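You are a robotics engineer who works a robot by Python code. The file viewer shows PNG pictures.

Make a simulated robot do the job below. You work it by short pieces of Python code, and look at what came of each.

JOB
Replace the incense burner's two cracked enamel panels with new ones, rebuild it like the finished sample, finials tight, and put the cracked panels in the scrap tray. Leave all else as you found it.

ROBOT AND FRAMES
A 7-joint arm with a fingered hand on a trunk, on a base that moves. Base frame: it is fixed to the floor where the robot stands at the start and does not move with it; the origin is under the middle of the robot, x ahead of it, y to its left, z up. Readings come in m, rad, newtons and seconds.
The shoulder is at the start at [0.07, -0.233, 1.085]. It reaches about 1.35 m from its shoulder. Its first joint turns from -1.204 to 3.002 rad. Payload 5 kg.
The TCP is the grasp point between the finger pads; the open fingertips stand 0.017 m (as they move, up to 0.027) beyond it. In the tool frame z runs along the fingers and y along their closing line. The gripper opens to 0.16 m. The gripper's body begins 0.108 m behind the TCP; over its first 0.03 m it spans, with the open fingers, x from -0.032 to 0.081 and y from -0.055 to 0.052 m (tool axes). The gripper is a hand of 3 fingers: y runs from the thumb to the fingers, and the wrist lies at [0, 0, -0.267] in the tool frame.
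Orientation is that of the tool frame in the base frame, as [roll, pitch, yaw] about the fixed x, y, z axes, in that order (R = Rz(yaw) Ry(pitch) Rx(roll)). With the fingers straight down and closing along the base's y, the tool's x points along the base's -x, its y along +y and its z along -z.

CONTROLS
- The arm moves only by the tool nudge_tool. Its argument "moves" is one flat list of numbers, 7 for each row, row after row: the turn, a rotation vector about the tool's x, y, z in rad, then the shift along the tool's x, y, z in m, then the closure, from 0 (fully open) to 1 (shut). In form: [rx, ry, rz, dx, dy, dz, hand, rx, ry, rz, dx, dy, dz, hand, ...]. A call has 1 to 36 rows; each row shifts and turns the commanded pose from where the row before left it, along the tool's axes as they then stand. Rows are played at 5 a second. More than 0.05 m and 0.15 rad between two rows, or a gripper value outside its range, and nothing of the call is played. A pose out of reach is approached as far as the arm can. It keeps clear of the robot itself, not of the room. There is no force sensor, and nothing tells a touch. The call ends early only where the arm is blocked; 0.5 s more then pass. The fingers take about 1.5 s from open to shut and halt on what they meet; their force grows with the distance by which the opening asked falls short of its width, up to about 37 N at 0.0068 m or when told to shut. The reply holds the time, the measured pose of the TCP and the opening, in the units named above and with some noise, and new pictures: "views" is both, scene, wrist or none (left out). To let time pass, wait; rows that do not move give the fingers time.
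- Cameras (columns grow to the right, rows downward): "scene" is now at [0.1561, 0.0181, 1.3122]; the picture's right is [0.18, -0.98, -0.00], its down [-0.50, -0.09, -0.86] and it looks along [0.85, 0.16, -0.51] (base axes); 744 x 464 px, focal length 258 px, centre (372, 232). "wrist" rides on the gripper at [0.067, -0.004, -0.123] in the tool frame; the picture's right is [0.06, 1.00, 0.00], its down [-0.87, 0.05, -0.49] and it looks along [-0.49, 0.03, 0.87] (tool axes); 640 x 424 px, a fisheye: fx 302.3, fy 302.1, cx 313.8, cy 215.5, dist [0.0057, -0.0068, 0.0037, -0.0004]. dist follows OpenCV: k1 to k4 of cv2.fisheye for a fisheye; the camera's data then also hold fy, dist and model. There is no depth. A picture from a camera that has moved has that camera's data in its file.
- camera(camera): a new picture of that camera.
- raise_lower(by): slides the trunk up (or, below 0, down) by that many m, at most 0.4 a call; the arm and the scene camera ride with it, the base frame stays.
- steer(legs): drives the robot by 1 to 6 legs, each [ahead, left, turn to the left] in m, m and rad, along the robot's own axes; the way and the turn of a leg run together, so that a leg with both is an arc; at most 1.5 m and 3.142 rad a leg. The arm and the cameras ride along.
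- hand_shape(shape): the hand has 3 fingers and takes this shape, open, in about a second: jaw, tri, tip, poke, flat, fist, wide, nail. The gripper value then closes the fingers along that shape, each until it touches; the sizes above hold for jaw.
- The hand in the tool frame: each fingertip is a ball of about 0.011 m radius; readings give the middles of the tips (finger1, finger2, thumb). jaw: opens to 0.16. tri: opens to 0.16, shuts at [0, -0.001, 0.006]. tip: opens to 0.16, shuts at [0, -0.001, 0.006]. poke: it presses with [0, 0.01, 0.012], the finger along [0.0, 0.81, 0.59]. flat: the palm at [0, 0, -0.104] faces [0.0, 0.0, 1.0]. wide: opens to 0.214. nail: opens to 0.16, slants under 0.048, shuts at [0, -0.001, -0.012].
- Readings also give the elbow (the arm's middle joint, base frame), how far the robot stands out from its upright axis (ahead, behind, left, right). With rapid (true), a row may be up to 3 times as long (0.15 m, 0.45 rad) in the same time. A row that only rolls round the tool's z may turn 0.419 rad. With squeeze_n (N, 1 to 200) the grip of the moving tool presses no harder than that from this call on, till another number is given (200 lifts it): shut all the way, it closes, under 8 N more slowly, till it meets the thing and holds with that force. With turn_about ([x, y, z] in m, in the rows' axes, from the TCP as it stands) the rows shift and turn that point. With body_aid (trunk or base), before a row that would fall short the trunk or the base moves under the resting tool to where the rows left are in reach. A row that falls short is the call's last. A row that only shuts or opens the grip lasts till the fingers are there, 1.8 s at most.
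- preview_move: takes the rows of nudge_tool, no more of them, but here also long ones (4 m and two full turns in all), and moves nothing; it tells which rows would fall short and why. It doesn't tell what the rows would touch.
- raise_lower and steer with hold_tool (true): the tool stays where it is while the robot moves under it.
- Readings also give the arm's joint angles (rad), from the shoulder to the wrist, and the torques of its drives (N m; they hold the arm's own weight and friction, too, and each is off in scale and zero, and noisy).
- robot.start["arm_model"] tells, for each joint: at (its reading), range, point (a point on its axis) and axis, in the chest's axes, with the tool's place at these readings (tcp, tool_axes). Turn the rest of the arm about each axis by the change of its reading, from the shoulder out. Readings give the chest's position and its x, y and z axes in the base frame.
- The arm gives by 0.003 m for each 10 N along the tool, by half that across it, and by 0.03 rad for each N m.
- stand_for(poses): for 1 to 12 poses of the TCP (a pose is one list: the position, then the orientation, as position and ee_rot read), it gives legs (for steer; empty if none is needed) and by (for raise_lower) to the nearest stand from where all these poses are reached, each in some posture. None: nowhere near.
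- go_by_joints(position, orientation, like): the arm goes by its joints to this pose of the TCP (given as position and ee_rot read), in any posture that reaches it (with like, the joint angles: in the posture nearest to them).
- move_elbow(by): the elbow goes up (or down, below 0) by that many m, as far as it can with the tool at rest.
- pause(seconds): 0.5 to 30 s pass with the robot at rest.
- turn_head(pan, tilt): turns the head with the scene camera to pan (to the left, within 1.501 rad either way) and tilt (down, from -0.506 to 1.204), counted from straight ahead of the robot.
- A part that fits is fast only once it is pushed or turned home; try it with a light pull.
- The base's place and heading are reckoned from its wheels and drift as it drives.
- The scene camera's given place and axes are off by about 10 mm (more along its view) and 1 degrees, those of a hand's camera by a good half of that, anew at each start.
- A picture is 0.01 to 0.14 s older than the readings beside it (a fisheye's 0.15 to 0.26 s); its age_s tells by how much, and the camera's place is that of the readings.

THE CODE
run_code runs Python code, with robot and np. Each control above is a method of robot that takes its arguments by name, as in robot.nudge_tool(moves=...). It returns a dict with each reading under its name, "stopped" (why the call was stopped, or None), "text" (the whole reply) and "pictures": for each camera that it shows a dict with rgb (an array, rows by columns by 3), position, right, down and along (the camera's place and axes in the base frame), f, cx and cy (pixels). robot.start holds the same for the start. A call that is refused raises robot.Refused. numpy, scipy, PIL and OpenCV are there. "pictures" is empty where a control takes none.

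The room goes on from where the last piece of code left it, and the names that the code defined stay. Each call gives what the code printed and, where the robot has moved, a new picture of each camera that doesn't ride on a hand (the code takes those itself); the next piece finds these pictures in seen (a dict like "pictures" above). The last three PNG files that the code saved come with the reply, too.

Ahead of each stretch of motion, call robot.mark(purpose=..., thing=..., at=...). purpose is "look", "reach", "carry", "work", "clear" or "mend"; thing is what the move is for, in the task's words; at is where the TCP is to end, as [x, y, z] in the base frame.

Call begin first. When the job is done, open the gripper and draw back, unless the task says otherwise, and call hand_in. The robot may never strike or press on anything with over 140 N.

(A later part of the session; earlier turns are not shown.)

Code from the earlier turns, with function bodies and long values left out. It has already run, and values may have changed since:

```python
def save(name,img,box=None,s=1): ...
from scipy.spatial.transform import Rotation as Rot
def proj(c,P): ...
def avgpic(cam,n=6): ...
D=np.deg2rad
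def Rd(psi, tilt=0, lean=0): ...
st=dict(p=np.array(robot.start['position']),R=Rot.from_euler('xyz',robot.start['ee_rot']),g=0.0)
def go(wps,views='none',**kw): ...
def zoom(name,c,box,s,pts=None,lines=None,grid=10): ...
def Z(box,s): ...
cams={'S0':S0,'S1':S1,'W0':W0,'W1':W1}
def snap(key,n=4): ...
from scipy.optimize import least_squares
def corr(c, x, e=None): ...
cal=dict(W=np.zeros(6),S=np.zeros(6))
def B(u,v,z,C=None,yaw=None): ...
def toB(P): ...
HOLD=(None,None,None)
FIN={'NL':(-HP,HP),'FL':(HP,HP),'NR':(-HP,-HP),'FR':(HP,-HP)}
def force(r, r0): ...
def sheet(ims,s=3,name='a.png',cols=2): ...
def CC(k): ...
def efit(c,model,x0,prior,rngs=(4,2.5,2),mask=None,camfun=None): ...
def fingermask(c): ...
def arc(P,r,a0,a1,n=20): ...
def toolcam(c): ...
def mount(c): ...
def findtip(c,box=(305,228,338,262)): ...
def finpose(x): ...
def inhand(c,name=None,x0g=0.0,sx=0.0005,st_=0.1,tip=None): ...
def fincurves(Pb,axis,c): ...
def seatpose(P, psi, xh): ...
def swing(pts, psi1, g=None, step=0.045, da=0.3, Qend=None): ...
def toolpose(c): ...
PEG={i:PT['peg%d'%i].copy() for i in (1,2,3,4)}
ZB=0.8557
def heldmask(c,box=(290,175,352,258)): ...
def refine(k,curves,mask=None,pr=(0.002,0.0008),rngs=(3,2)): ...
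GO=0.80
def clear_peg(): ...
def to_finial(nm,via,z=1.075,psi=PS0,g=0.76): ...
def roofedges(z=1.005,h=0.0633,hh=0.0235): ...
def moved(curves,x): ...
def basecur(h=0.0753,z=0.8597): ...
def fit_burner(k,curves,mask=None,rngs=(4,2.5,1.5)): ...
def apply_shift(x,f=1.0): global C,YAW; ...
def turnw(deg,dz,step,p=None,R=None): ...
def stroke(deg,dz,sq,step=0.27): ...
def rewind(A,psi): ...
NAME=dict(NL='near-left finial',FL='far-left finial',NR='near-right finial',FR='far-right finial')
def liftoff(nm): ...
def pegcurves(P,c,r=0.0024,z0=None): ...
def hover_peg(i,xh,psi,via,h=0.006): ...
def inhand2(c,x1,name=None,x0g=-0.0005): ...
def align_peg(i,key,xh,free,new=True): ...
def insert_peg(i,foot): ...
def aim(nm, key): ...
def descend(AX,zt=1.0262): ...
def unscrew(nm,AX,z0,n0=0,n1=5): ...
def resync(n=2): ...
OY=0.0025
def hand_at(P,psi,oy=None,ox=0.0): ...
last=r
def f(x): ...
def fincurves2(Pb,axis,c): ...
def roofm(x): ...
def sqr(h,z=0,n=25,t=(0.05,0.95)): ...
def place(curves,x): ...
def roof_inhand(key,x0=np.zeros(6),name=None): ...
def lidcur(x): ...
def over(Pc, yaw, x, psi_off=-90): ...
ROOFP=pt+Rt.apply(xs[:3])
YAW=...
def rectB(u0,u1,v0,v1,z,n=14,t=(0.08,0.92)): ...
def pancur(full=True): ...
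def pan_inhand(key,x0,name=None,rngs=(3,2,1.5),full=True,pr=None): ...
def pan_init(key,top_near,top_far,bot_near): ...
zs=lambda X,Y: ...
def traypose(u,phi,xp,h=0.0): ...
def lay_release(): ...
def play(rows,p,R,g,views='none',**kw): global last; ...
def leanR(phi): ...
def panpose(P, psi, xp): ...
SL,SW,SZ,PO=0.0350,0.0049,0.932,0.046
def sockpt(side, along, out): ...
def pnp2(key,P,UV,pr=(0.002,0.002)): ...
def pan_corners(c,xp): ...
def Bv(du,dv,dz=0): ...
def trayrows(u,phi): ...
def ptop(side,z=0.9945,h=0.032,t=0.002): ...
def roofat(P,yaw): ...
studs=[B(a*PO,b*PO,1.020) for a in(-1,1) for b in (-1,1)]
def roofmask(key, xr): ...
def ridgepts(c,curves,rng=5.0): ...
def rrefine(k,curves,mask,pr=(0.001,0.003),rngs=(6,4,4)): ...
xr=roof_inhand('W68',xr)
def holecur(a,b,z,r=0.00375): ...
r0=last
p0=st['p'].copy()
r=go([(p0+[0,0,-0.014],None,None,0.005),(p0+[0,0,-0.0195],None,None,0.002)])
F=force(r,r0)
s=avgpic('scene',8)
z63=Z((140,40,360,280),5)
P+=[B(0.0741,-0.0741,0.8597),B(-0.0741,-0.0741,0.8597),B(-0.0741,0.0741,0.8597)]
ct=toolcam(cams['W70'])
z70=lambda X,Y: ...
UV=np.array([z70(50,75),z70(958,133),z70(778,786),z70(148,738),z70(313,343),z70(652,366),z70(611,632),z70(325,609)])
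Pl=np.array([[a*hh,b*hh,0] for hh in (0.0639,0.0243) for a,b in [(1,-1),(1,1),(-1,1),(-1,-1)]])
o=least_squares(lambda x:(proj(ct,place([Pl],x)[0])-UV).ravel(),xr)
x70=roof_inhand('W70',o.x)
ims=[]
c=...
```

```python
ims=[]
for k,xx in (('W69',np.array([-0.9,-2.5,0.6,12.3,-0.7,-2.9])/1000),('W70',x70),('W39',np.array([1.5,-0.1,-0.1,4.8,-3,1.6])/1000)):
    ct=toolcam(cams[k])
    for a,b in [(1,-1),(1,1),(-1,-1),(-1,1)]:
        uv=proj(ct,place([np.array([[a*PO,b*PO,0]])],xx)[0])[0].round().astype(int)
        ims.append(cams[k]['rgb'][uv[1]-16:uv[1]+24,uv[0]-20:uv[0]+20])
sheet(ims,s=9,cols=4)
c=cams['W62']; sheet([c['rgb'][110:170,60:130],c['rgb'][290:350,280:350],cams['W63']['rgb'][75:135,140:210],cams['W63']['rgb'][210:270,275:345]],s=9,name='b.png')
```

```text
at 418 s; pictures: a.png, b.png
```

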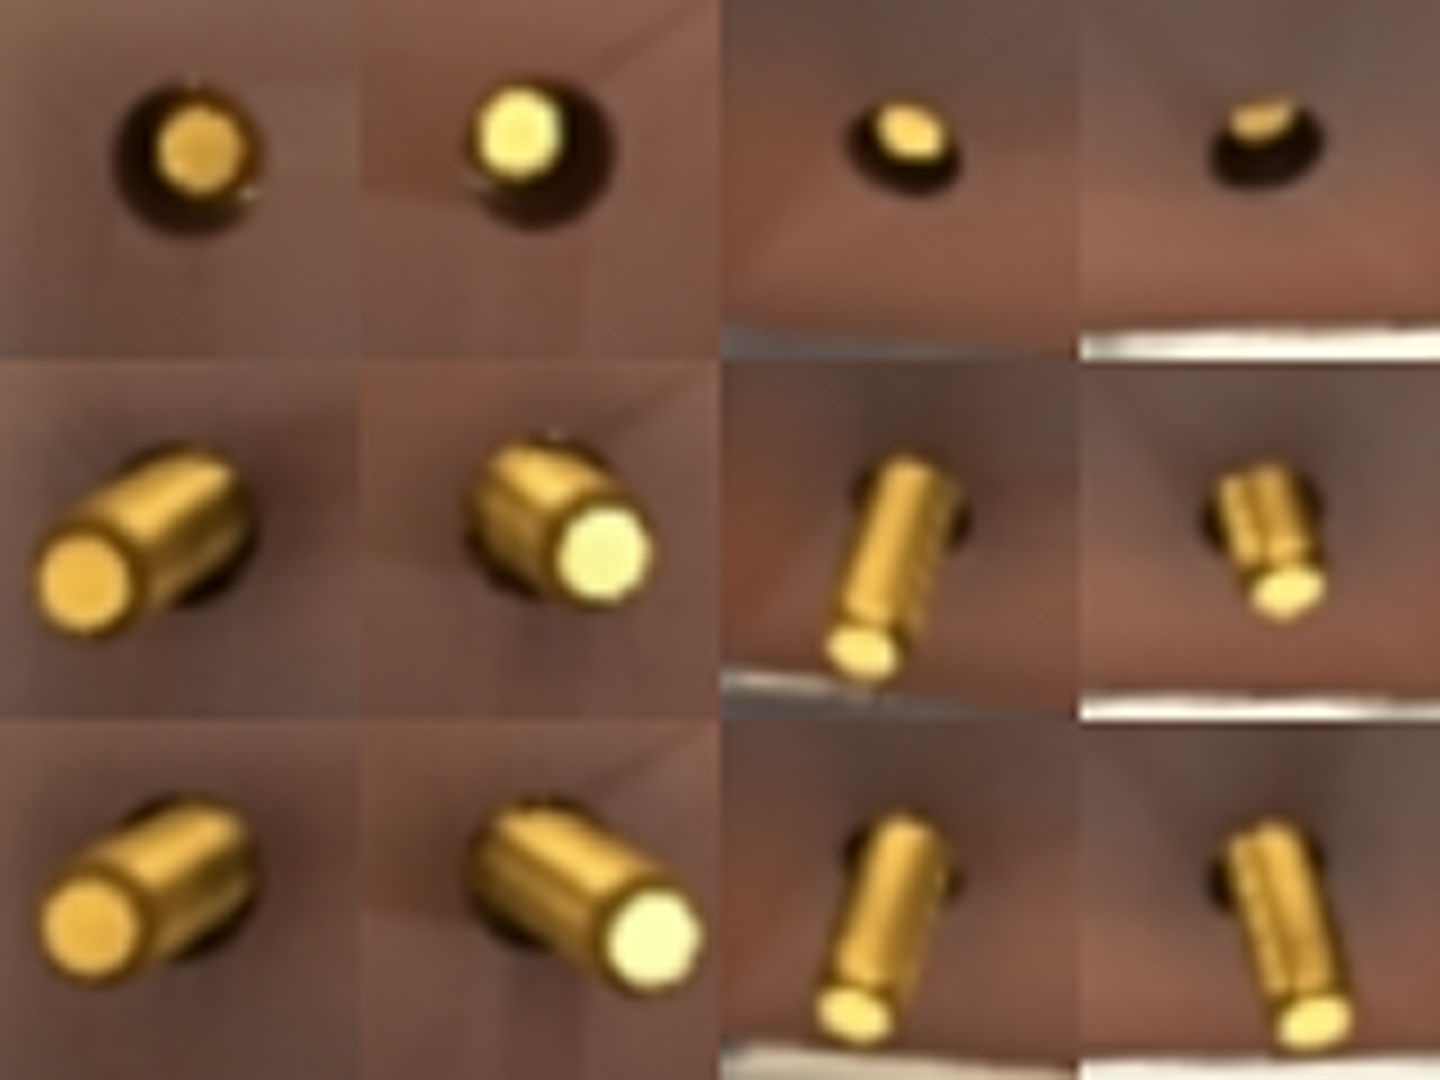

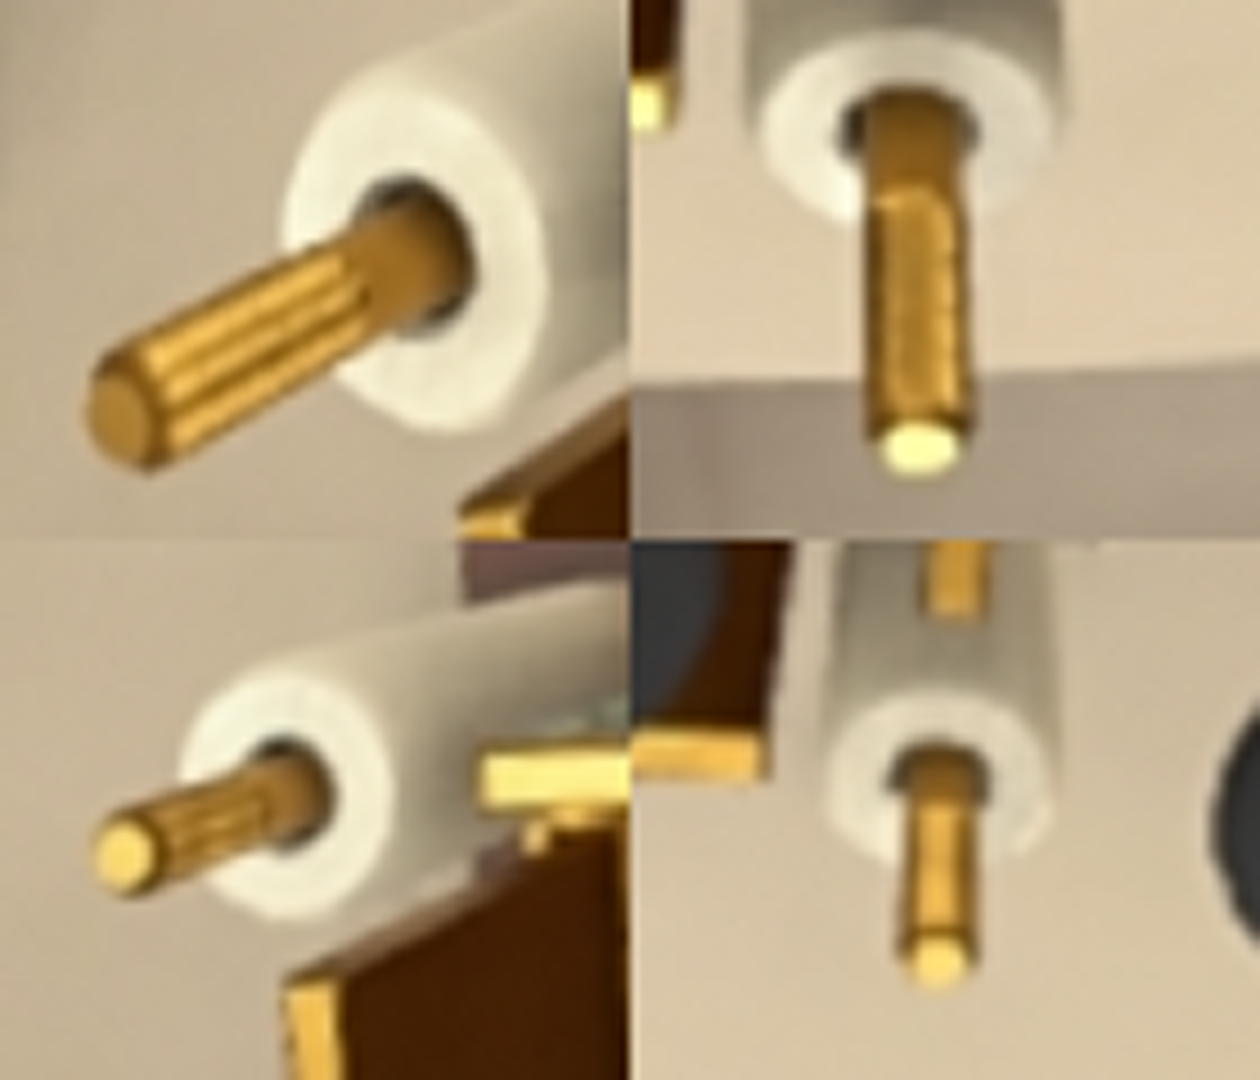

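```python
robot.mark(purpose='clear',thing='roof plate',at=list(st['p']+[0,0,0.06]))
r=go([(None,None,0.07)]); print(force(r,r0).round(1))
c=snap('W71'); save('a.png',c['rgb'],box=(150,60,480,330),s=3)
```

```text
t 419.7  B [0.0028 0.0009 1.0015] err [ 0.5  0.1 -0.5] rot [ 9. -7. -2.] w 0.15 q7 2.562 Fxy [-0.3 -0.4] tq [50.95, -15.32, 0.01]
[0.2 0.1 1.9]
at 420 s; pictures: scene, a.png
```

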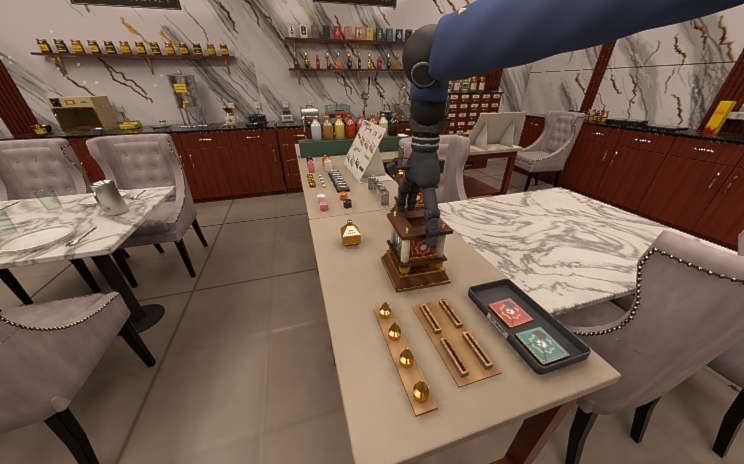

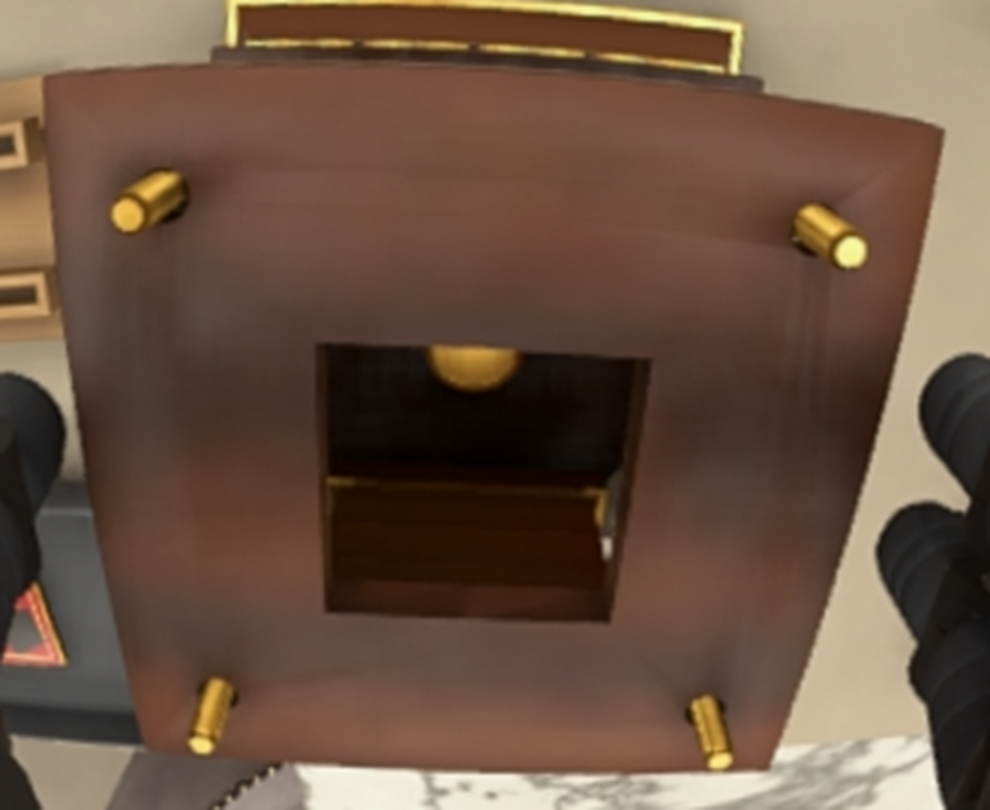

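```python
x71=roof_inhand('W71',np.array([-0.001,-0.002,-0.003,0,0,0])); c=CC('W71'); pt,Rt=toolpose(c)
print('roof',toB(pt+Rt.apply(x71[:3])),((Rt*Rot.from_rotvec(x71[3:6])*Rd(YAW-90).inv()).as_rotvec()*1000).round(1))
r=go([(st['p']+[0,0,0.015],None,None,0.015),(st['p']+[0,0,0.05],None,None,0.035)]) if False else None
def pegpt(i,z): return np.array([PEG[i][0],PEG[i][1],z])
robot.mark(purpose='reach',thing=NAME['FL'],at=list(pegpt(4,0.8755)))
T=hand_at(pegpt(4,0.921),46)
p1=st['p']+[0,0,0.05]
first=[(st['p']+[0,0,0.015],None,None,0.015),(p1,None,None,0.035)]
sv=dict(st); st['p']=p1
w=swing([p1+[0,0,0.035],T+[0.015,-0.015,0.16],T+[0,0,0.03],T],46,g=0.76,step=0.045,da=0.3)
st['p']=sv['p']
r=go(first+w+[HOLD,HOLD],rapid=True)
c=snap('W72'); save('a.png',c['rgb'],s=2)
```

```text
roof in hand [-0.9 -2.3 -3.2 22.9 -8.   1. ] 0.18
roof [ 0.0008 -0.0008  1.006 ] [-6.2  4.5 -6.9]
t 423.0  B [-0.1407  0.1239  0.9209] err [ 0.9  1.7 -0.1] rot [  2. -11.   2.] w 0.0378 q7 1.11 Fxy [-0.3  0.1] tq [40.97, -14.22, 0.0]
at 423 s; pictures: scene, a.png
```

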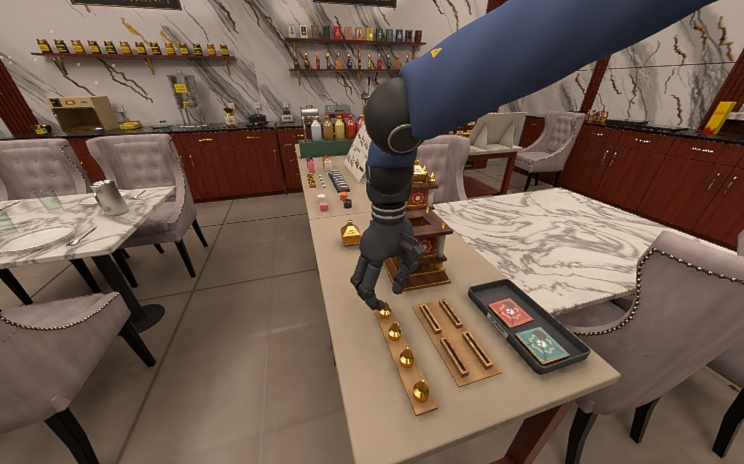

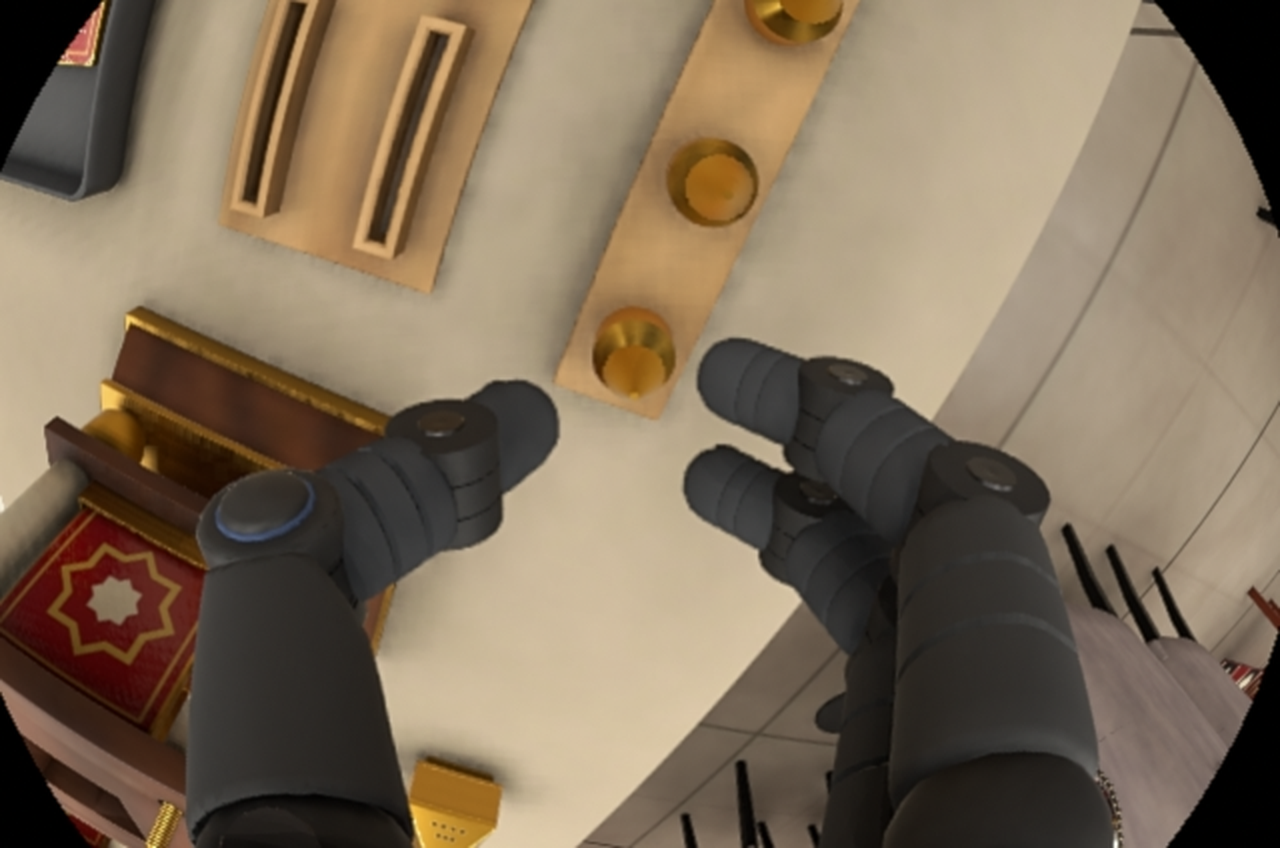

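```python
def aim_peg(i,key):
    c=CC(key); m=fingermask(c)
    f=lambda x: fincurves(pegpt(i,ZB)+[x[0],x[1],0],np.array([0,0,1.]),c)
    def g(x):
        P=pegpt(i,ZB)+[x[0],x[1],0]; v=c['position']-P; a=np.degrees(np.arctan2(v[1],v[0]))
        return [arc(P+[0,0,0.0042],0.0129,a-50,a+50,14),arc(P+[0,0,0.016],0.013,a+70,a+115,10),arc(P+[0,0,0.016],0.013,a-115,a-70,10),arc(P+[0,0,0.026],0.0087,a-100,a+100,20)]
    x,sd,res=efit(c,g,[0,0],[0.004,0.004],rngs=(4,2.5,1.5),mask=m)
    pt,Rt=toolpose(c); off=pt-st['p']
    print('finial shift',(x*1000).round(1),round(res,2),'hand-cmd',(off*1000).round(1))
    uv=proj(c,pegpt(i,0.875))[0].round().astype(int)
    zoom('a.png',c,(uv[0]-40,uv[1]-40,uv[0]+40,uv[1]+40),9,lines=g(x),pts=[pegpt(i,ZB+0.0422)+[x[0],x[1],0]])
    return pegpt(i,0)+[x[0]-off[0],x[1]-off[1],0],off
AX,off=aim_peg(4,'W72'); print(AX-pegpt(4,0))
```

```text
finial shift [ 1.1 -0.9] 0.15 hand-cmd [ 0.7 -0.2 -0. ]
[ 0.0004 -0.0007  0.    ]
at 423 s; pictures: a.png
```

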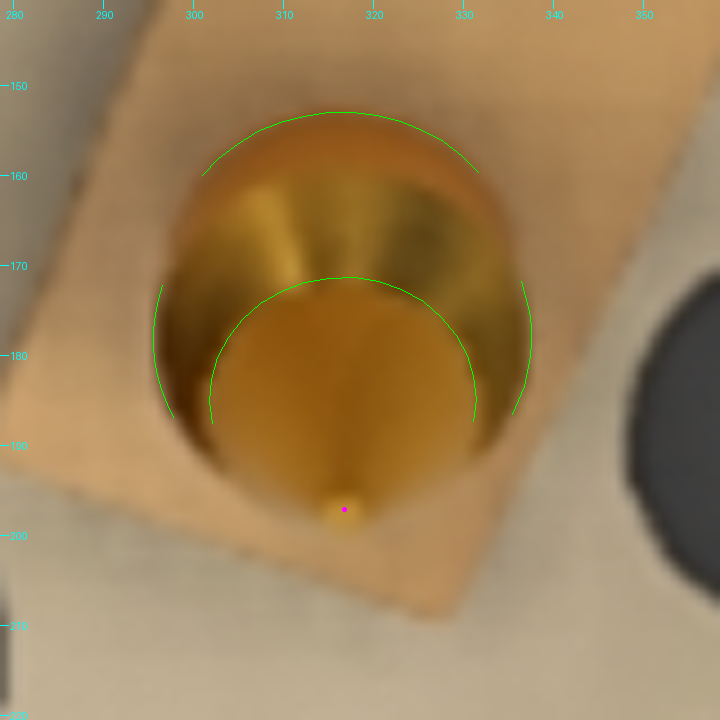

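```python
def take(nm,AX,off,Q=None,zt=0.8752):
    Q=Rd(46) if Q is None else Q
    T=AX+[0,0,zt-off[2]-0.0008]-Q.apply([-0.0003,OY,0])
    r=go([(T+[0,0,0.012],Q,GO-0.02,0.017),(T,None,GO-0.02,0.006)])
    r=go([(None,None,1.0)],squeeze_n=16); r0=r
    robot.mark(purpose='carry',thing=NAME[nm],at=list(B(*FIN[nm],1.03)))
    r=go([(st['p']+[0,0,0.004],None,None,0.002),(st['p']+[0,0,0.016],None,None,0.006),(st['p']+[0,0,0.04],None,None,0.012)]); print(force(r,r0).round(1))
take('FL',AX,off)
c=snap('W73'); xh=inhand(c,'a.png',x0g=-0.0005); print((xh*1000).round(1))
```

```text
t 424.4  B [-0.142   0.1212  0.8756] err [ 0.7 -0.4  1.2] rot [ 5. -8. -1.] w 0.0334 q7 1.122 Fxy [0.4 0.6] tq [43.36, -11.61, -0.05]
t 425.9  B [-0.1422  0.121   0.8752] err [ 0.6 -0.6  0.8] rot [ 5. -8. -1.] w 0.0139 q7 1.122 Fxy [-0.8  0.5] tq [44.55, -11.29, 0.11]
t 427.6  B [-0.143   0.1207  0.9155] err [-0.  -1.2  1.1] rot [ 5. -8. -1.] w 0.0138 q7 1.112 Fxy [0.  0.5] tq [42.67, -14.12, -0.09]
[-1.2 -0.4 -1. ]
[-0.5  3.1 15.2 -9.9 31.3]
at 428 s; pictures: scene, a.png
```

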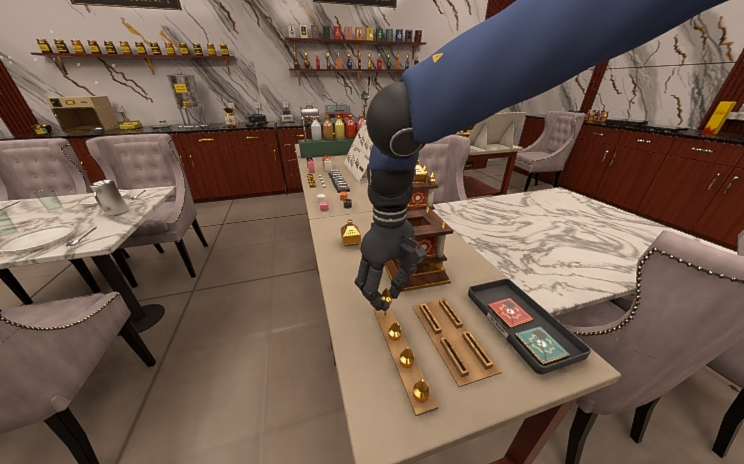

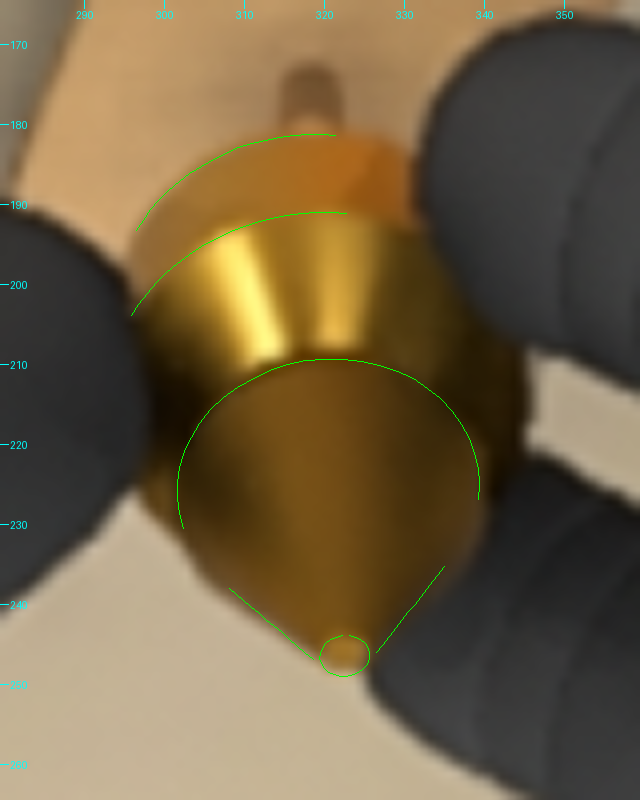

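```python
def studpt(nm,z=1.020): return B(np.sign(FIN[nm][0])*PO,np.sign(FIN[nm][1])*PO,z)
def hover_stud(nm,xh,psi,via,h=0.005,bias=(0.001,0,0.001)):
    Pp,Qp=seatpose(studpt(nm)+[0,0,h],psi,xh); Pp=Pp-np.array(bias)
    return go(swing(via+[Pp+[0,0,0.05],Pp+[0,0,0.010]],psi,Qend=Qp,step=0.04,da=0.28)+[(Pp,Qp,None,0.005),HOLD,HOLD],rapid=True)
r=hover_stud('FL',xh,240,[st['p']+[0.01,0,0.10],B(-0.06,0.09,1.10)])
c=snap('W74',6); save('a.png',c['rgb'],s=2)
```

```text
t 431.8  B [0.044  0.0492 1.0469] err [ 0.4 -0.   2.3] rot [  4.  -5. -11.] w 0.0138 q7 -2.601 Fxy [-0.5  0.5] tq [47.15, -20.64, -0.02]
at 432 s; pictures: scene, a.png
```

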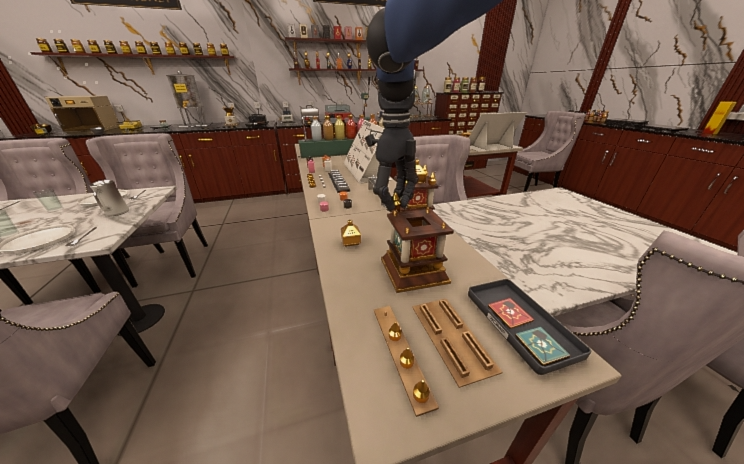

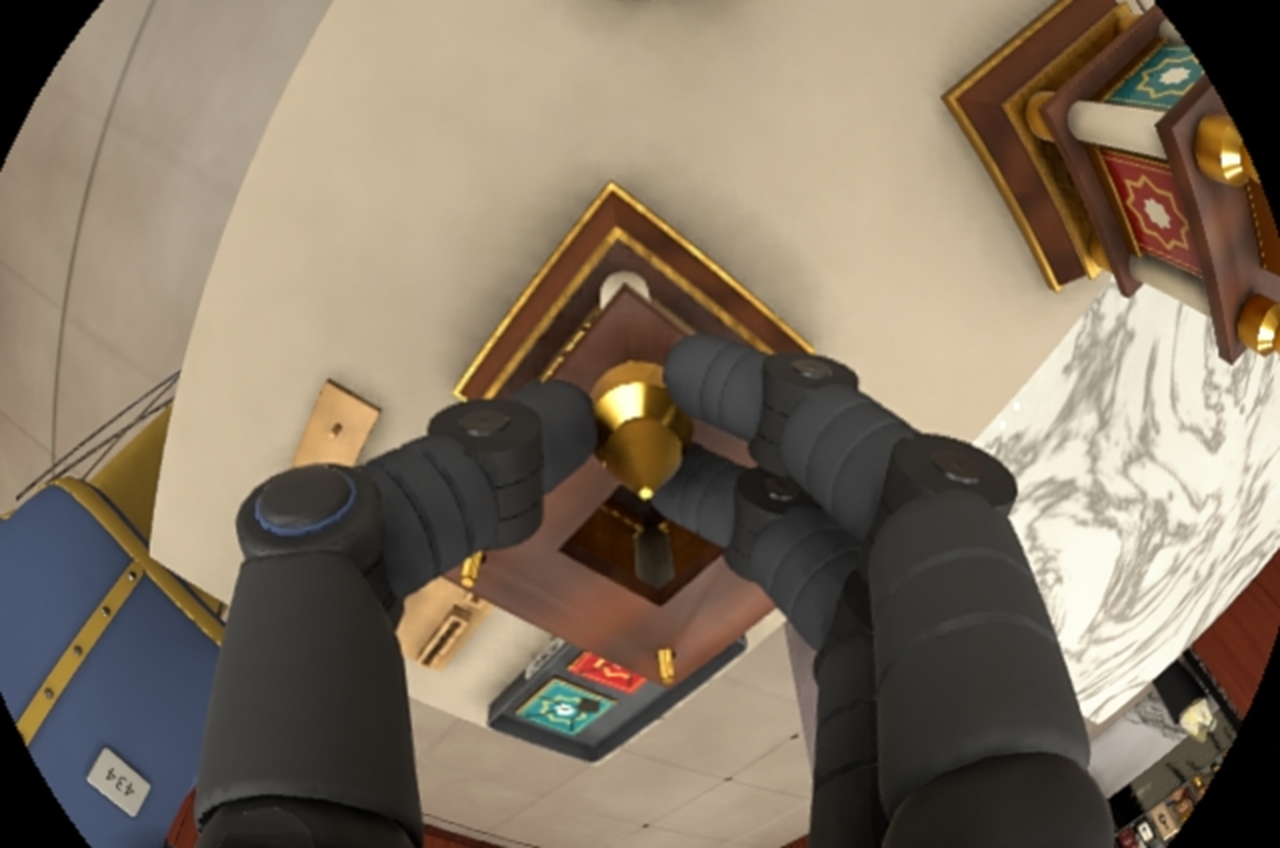

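```python
def blob(c,uv,r=4):
    # centre of the bright stud tip near uv
    im=c['rgb'].astype(float); y=im[...,0]+im[...,1]; uv=np.array(uv,float)
    for _ in range(4):
        X,Y=np.meshgrid(np.arange(int(uv[0])-8,int(uv[0])+9),np.arange(int(uv[1])-8,int(uv[1])+9)); d=np.hypot(X-uv[0],Y-uv[1]); v=y[Y,X]
        w=np.clip(v-(v[d<r].max()*0.75),0,None)*(d<r); uv=np.array([(w*X).sum(),(w*Y).sum()])/w.sum()
    return uv
c=cams['W71']; UV=[blob(c,z70(*q),r) for q,r in [((128,214),6),((848,251),6),((201,744),3.5),((720,761),3.5)]]
P=[studpt(n) for n in ('NL','FL','NR','FR')]
c=pnp2('W71',P,UV,pr=(0.003,0.003)); pt,Rt=toolpose(c)
RB=toB(pt+Rt.apply(x71[:3])); rv=(Rt*Rot.from_rotvec(x71[3:6])*Rd(YAW-90).inv()).as_rotvec(); print('roof',RB*1000,rv*1000)
zoom('b.png',c,(150,60,480,330),3,pts=P,lines=roofat(B(*RB),YAW+np.degrees(rv[2])))
c=corr(cams['W74'],cal['W']); zoom('a.png',c,(210,80,420,360),4,lines=roofat(B(*RB),YAW+np.degrees(rv[2]))+basecur(),pts=P)
```

```text
cam [-0.6 -1.   1.3 -0.9  0.5  0.2] res [0.  0.1 0.1 0.2]
roof [   0.2406   -0.0095 1006.2426] [-6.7474  3.4994 -5.5834]
at 432 s; pictures: b.png, a.png
```

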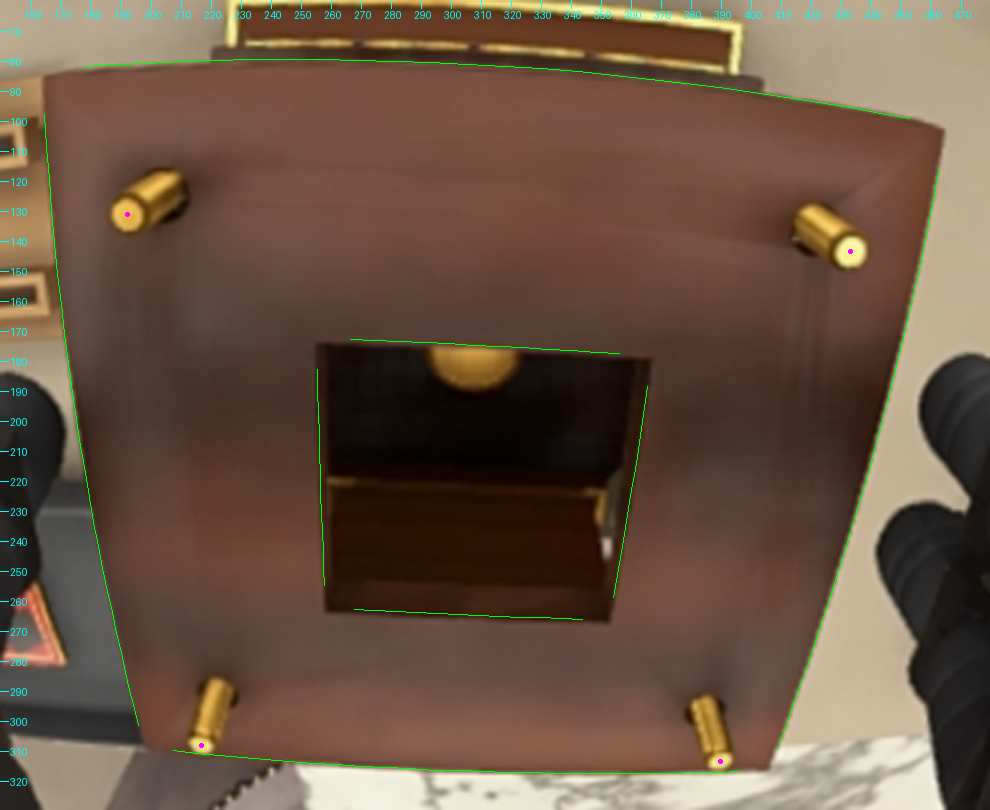

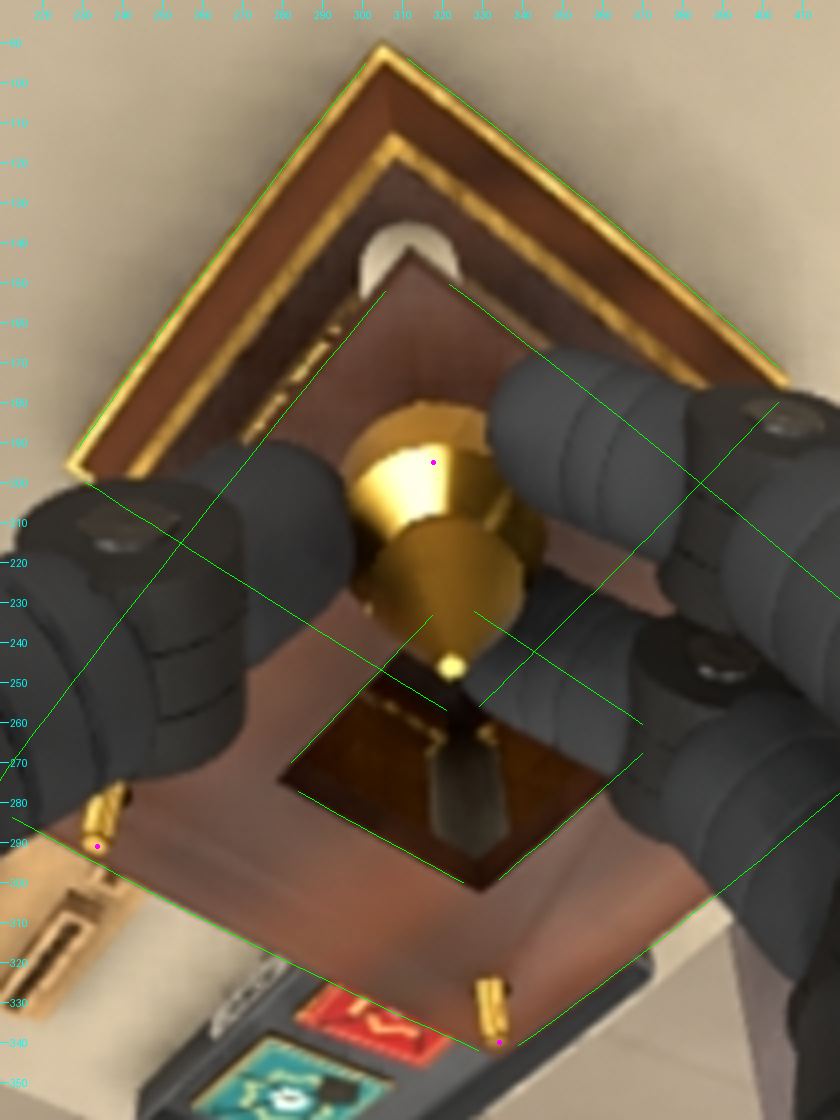

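```python
RB[2]=1.0058
roofcur=[Rot.from_euler('z',D(YAW)+rv[2]).apply(L)+B(*RB) for L in sqr(0.0639,n=50,t=(0.01,0.99))+sqr(0.0243,n=16,t=(.08,.92))]
def align_stud(nm,key,xh,new=True,tip=None):
    if new: snap(key,6)
    c=corr(cams[key],cal['W']); hm=heldmask(c)
    x2=inhand(cams[key],'b.png',x0g=-0.0005,tip=tip)
    if abs(x2[3])>0.12 or abs(x2[4])>0.12: x2=inhand2(cams[key],xh,'b.png')
    c,e,res=refine(key,roofcur,mask=hm,pr=(0.002,0.0015),rngs=(4,2.5,1.5))
    pt,Rt=toolpose(c); Pb,ax=finpose((xh+x2)/2); foot=pt+Rt.apply(Pb)
    print('cam',(e*1000).round(1),round(res,2),'inhand',(x2*1000).round(1),'foot-stud mm',((foot-studpt(nm))*1000).round(1),'axis',(Rt.apply(ax)*1000).round(0))
    zoom('a.png',c,(210,80,420,360),4,lines=roofcur,pts=[studpt(n) for n in FIN])
    return foot,(xh+x2)/2
foot,xh=align_stud('FL','W74',xh,new=False)
```

```text
cam [ 0.8  1.6 -5.6  1.1  1.   0.8] 0.12 inhand [  0.4   3.2  14.1 -15.9  20.5] foot-stud mm [1.1 1.1 7.1] axis [ -10.   -3. 1000.]
at 432 s; pictures: b.png, a.png
```

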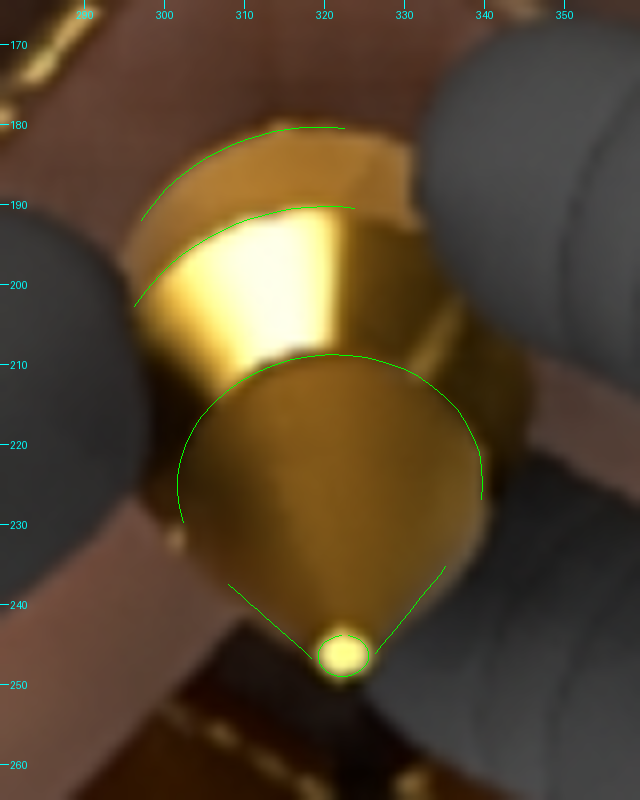

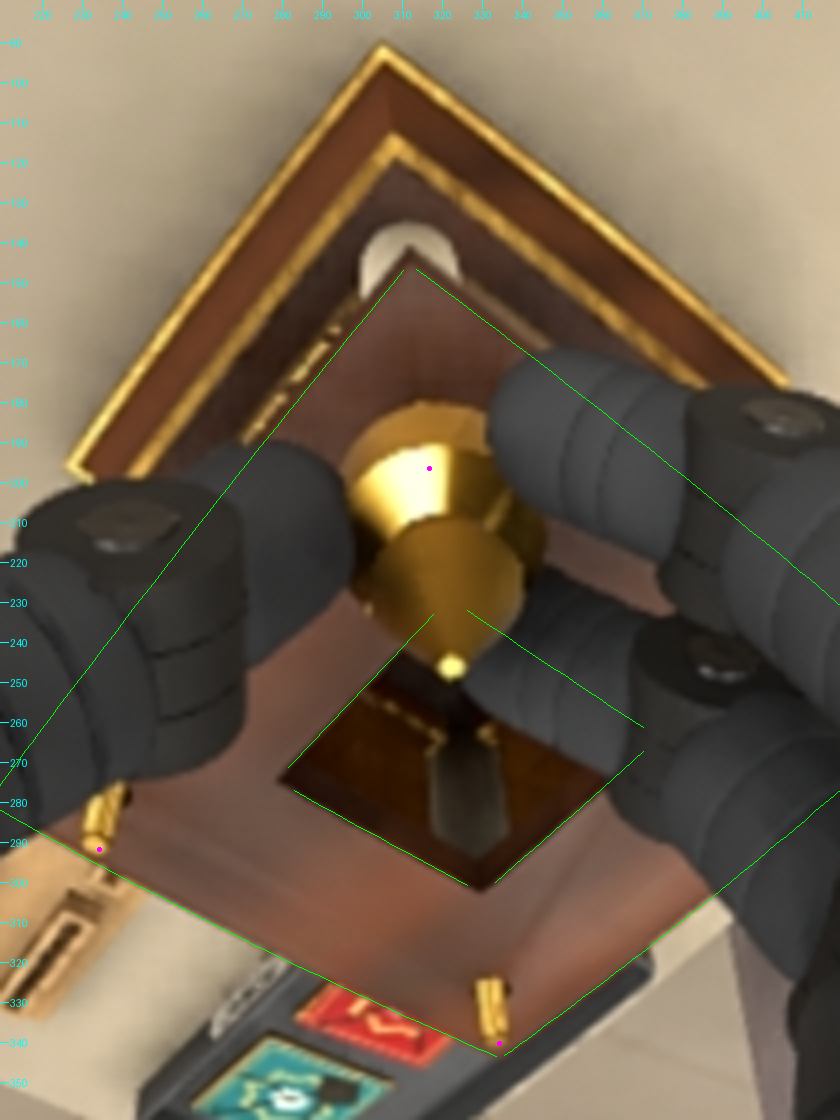

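```python
def insert_stud(nm,foot,k=0.9):
    global rI
    rI=last; d=(studpt(nm)-foot); d[:2]*=k; p=st['p'].copy()
    r=go([(p+[d[0],d[1],d[2]+0.002],None,None,0.004),(p+[d[0],d[1],d[2]-0.004],None,None,0.002)]); F=force(r,rI); print(F.round(1),'dz',round(r['position'][2]-rI['position'][2],4),'asked',round(d[2]-0.004,4))
    return F[2]<4
ok=insert_stud('FL',foot)
c=snap('W75'); x3=inhand(c,'a.png',x0g=-0.0002); print((x3*1000).round(1))
```

```text
t 433.1  B [0.0419 0.0481 1.0368] err [-0.1 -0.9  3.3] rot [ 4. -5. -3.] w 0.0136 q7 -2.601 Fxy [0.2 0.9] tq [45.04, -18.19, -0.02]
[0.8 0.5 4.3] dz -0.0101 asked -0.0111
[ -0.1   3.   14.7 -30.2  28.9]
at 433 s; pictures: scene, a.png
```

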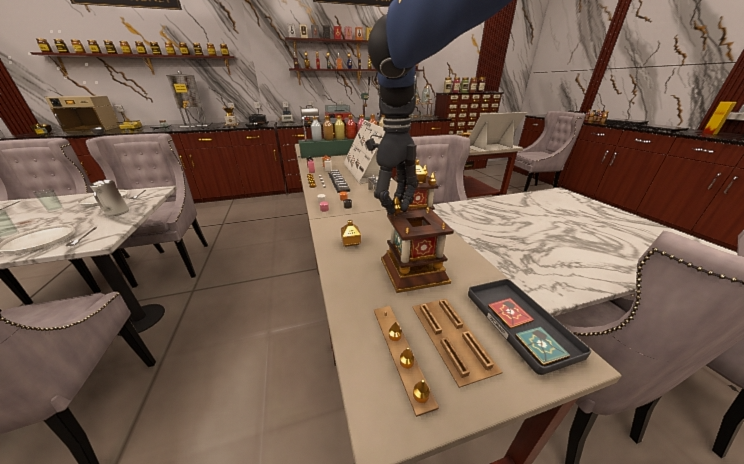

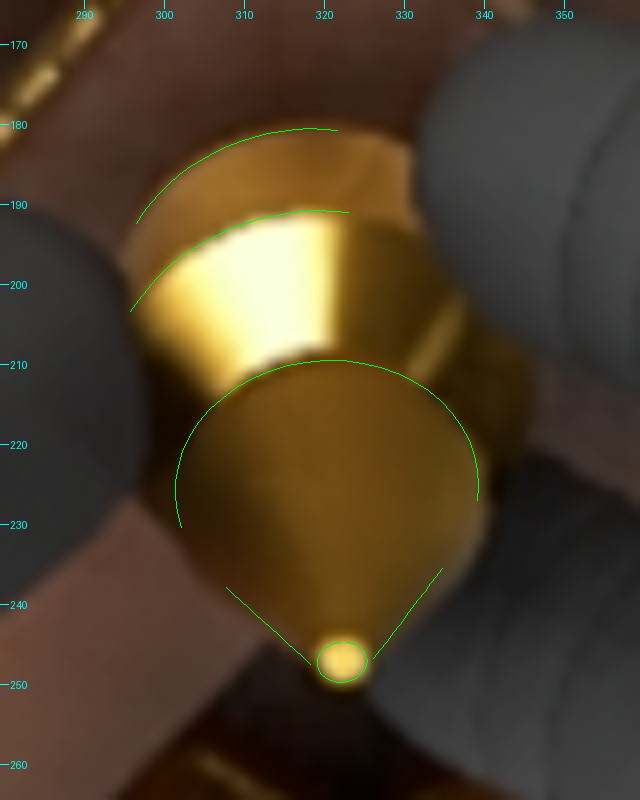

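```python
r=go([(st['p']+[0,0,-0.004],None,None,0.002)]); F=force(r,rI); print(F.round(1),r['position'][2])
c=snap('W76'); x3=inhand(c,'a.png',x0g=-0.0002); print((x3*1000).round(1))
c,e,res=refine('W76',roofcur,mask=heldmask(corr(cams['W76'],cal['W'])),pr=(0.002,0.0015),rngs=(4,2.5,1.5)); pt,Rt=toolpose(c); print((e*1000).round(1),((pt+Rt.apply(finpose(x3)[0])-studpt('FL'))*1000).round(1))
```

```text
t 433.7  B [0.0432 0.0485 1.0313] err [ 1.  -0.   1.8] rot [ 4. -4. -3.] w 0.0134 q7 -2.595 Fxy [0.6 1.3] tq [47.27, -18.81, 0.0]
[1.2 0.6 3. ] 1.0313
[  0.5   3.   13.9 -64.2  34.2]
[-7.1  0.2 -5.6  1.4  1.5  1.3] [ 0.1  1.2 -6.6]
at 434 s; pictures: scene, a.png
```

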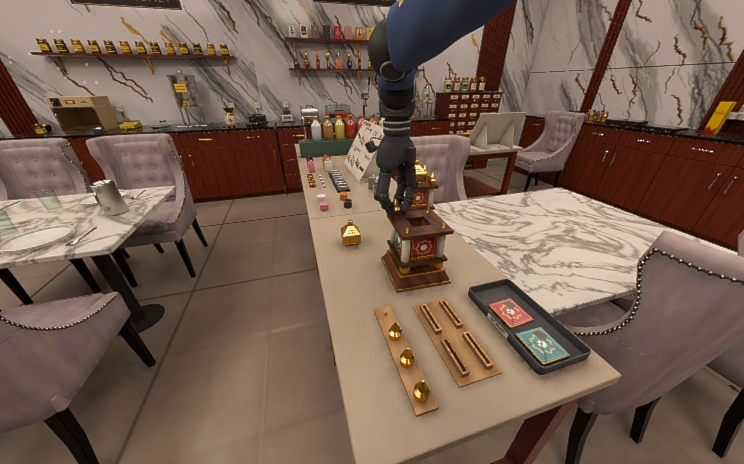

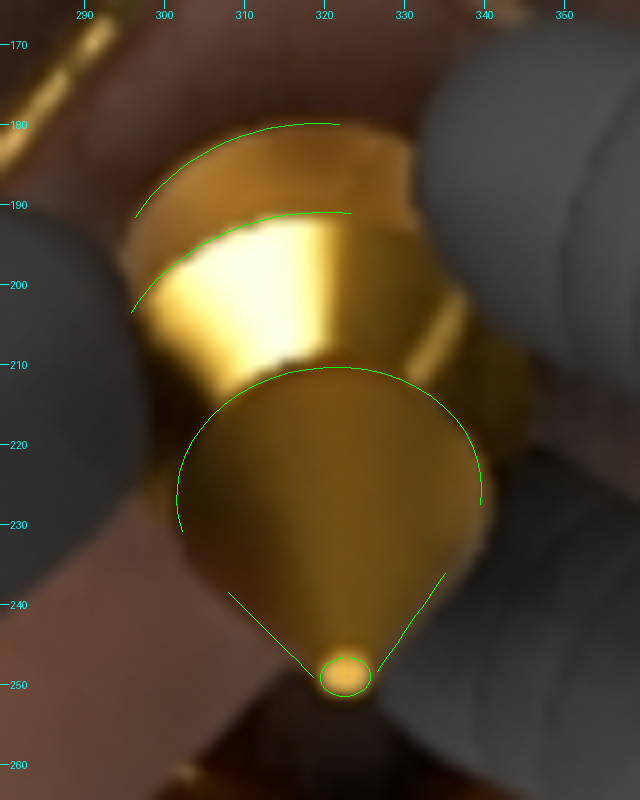

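```python
r=go([(st['p']+[0.0002,0.0005,-0.0035],None,None,0.0018)]); F=force(r,rI); print(F.round(1),r['position'][2])
def look_in(nm,key):
    c=snap(key); x3=inhand(c,'a.png',x0g=-0.0002); 
    c,e,res=refine(key,roofcur,mask=heldmask(corr(cams[key],cal['W'])),pr=(0.002,0.0015),rngs=(4,2.5,1.5)); pt,Rt=toolpose(c)
    print('inhand',(x3*1000).round(1),'cam',(e*1000).round(1),round(res,2),'foot-stud',((pt+Rt.apply(finpose(x3)[0])-studpt(nm))*1000).round(1),'axis',(Rt.apply(finpose(x3)[1])*1000).round(0)); return x3
x3=look_in('FL','W77')
```

```text
t 434.3  B [0.0427 0.0489 1.0285] err [ 0.1 -0.3  2.5] rot [ 4. -4. -1.] w 0.0134 q7 -2.594 Fxy [1.5 3.5] tq [47.24, -17.66, -0.12]
[2.2 2.1 4.2] 1.0285
inhand [  0.1   3.3  15.3 -71.4  38.6] cam [-0.9 -0.2 -8.8  0.1  0.4  1.3] 0.15 foot-stud [ 0.5  1.2 -9.7] axis [-29. -61. 998.]
at 434 s; pictures: scene, a.png
```

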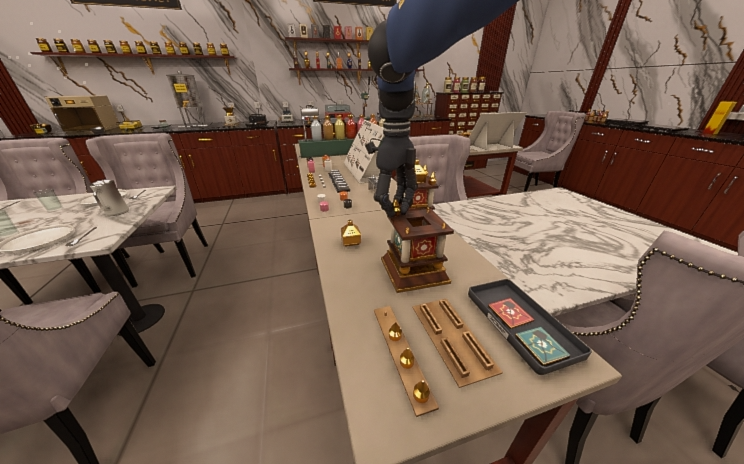

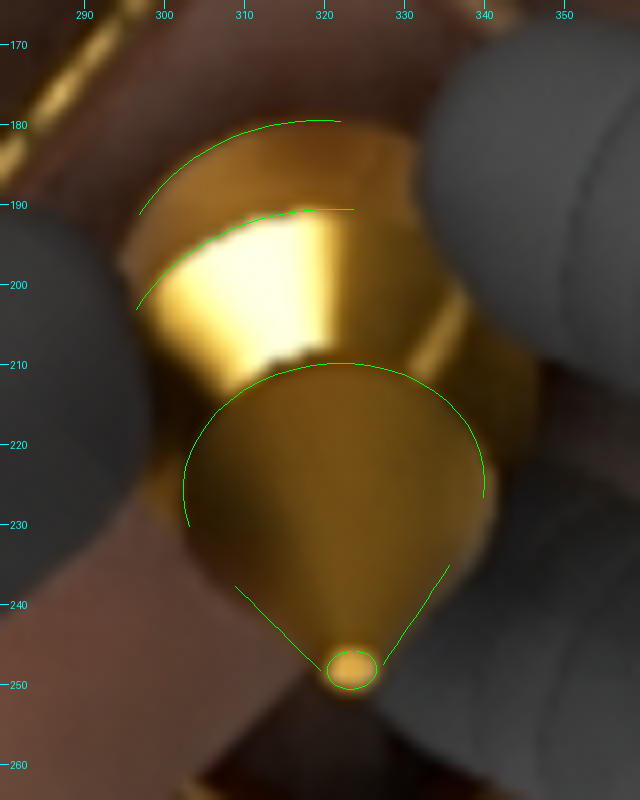

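```python
r=go([(st['p']+[0.0004,0.0010,-0.0005],None,None,0.002),HOLD]); F=force(r,rI); print(F.round(1),r['position'][2])
x3=look_in('FL','W78')
```

```text
t 434.7  B [0.0427 0.049  1.0285] err [-0.3 -1.2  3. ] rot [ 3. -4. -3.] w 0.0133 q7 -2.594 Fxy [1.9 0. ] tq [44.67, -17.69, -0.04]
[ 2.  -0.8  6.4] 1.0285
inhand [  0.6   3.1  13.5 -14.8  42.4] cam [ 0.4 -0.1 -7.3  0.5  0.6 -0.1] 0.15 foot-stud [ 0.4  1.4 -9.3] axis [   3.  -15. 1000.]
at 435 s; pictures: scene, a.png
```

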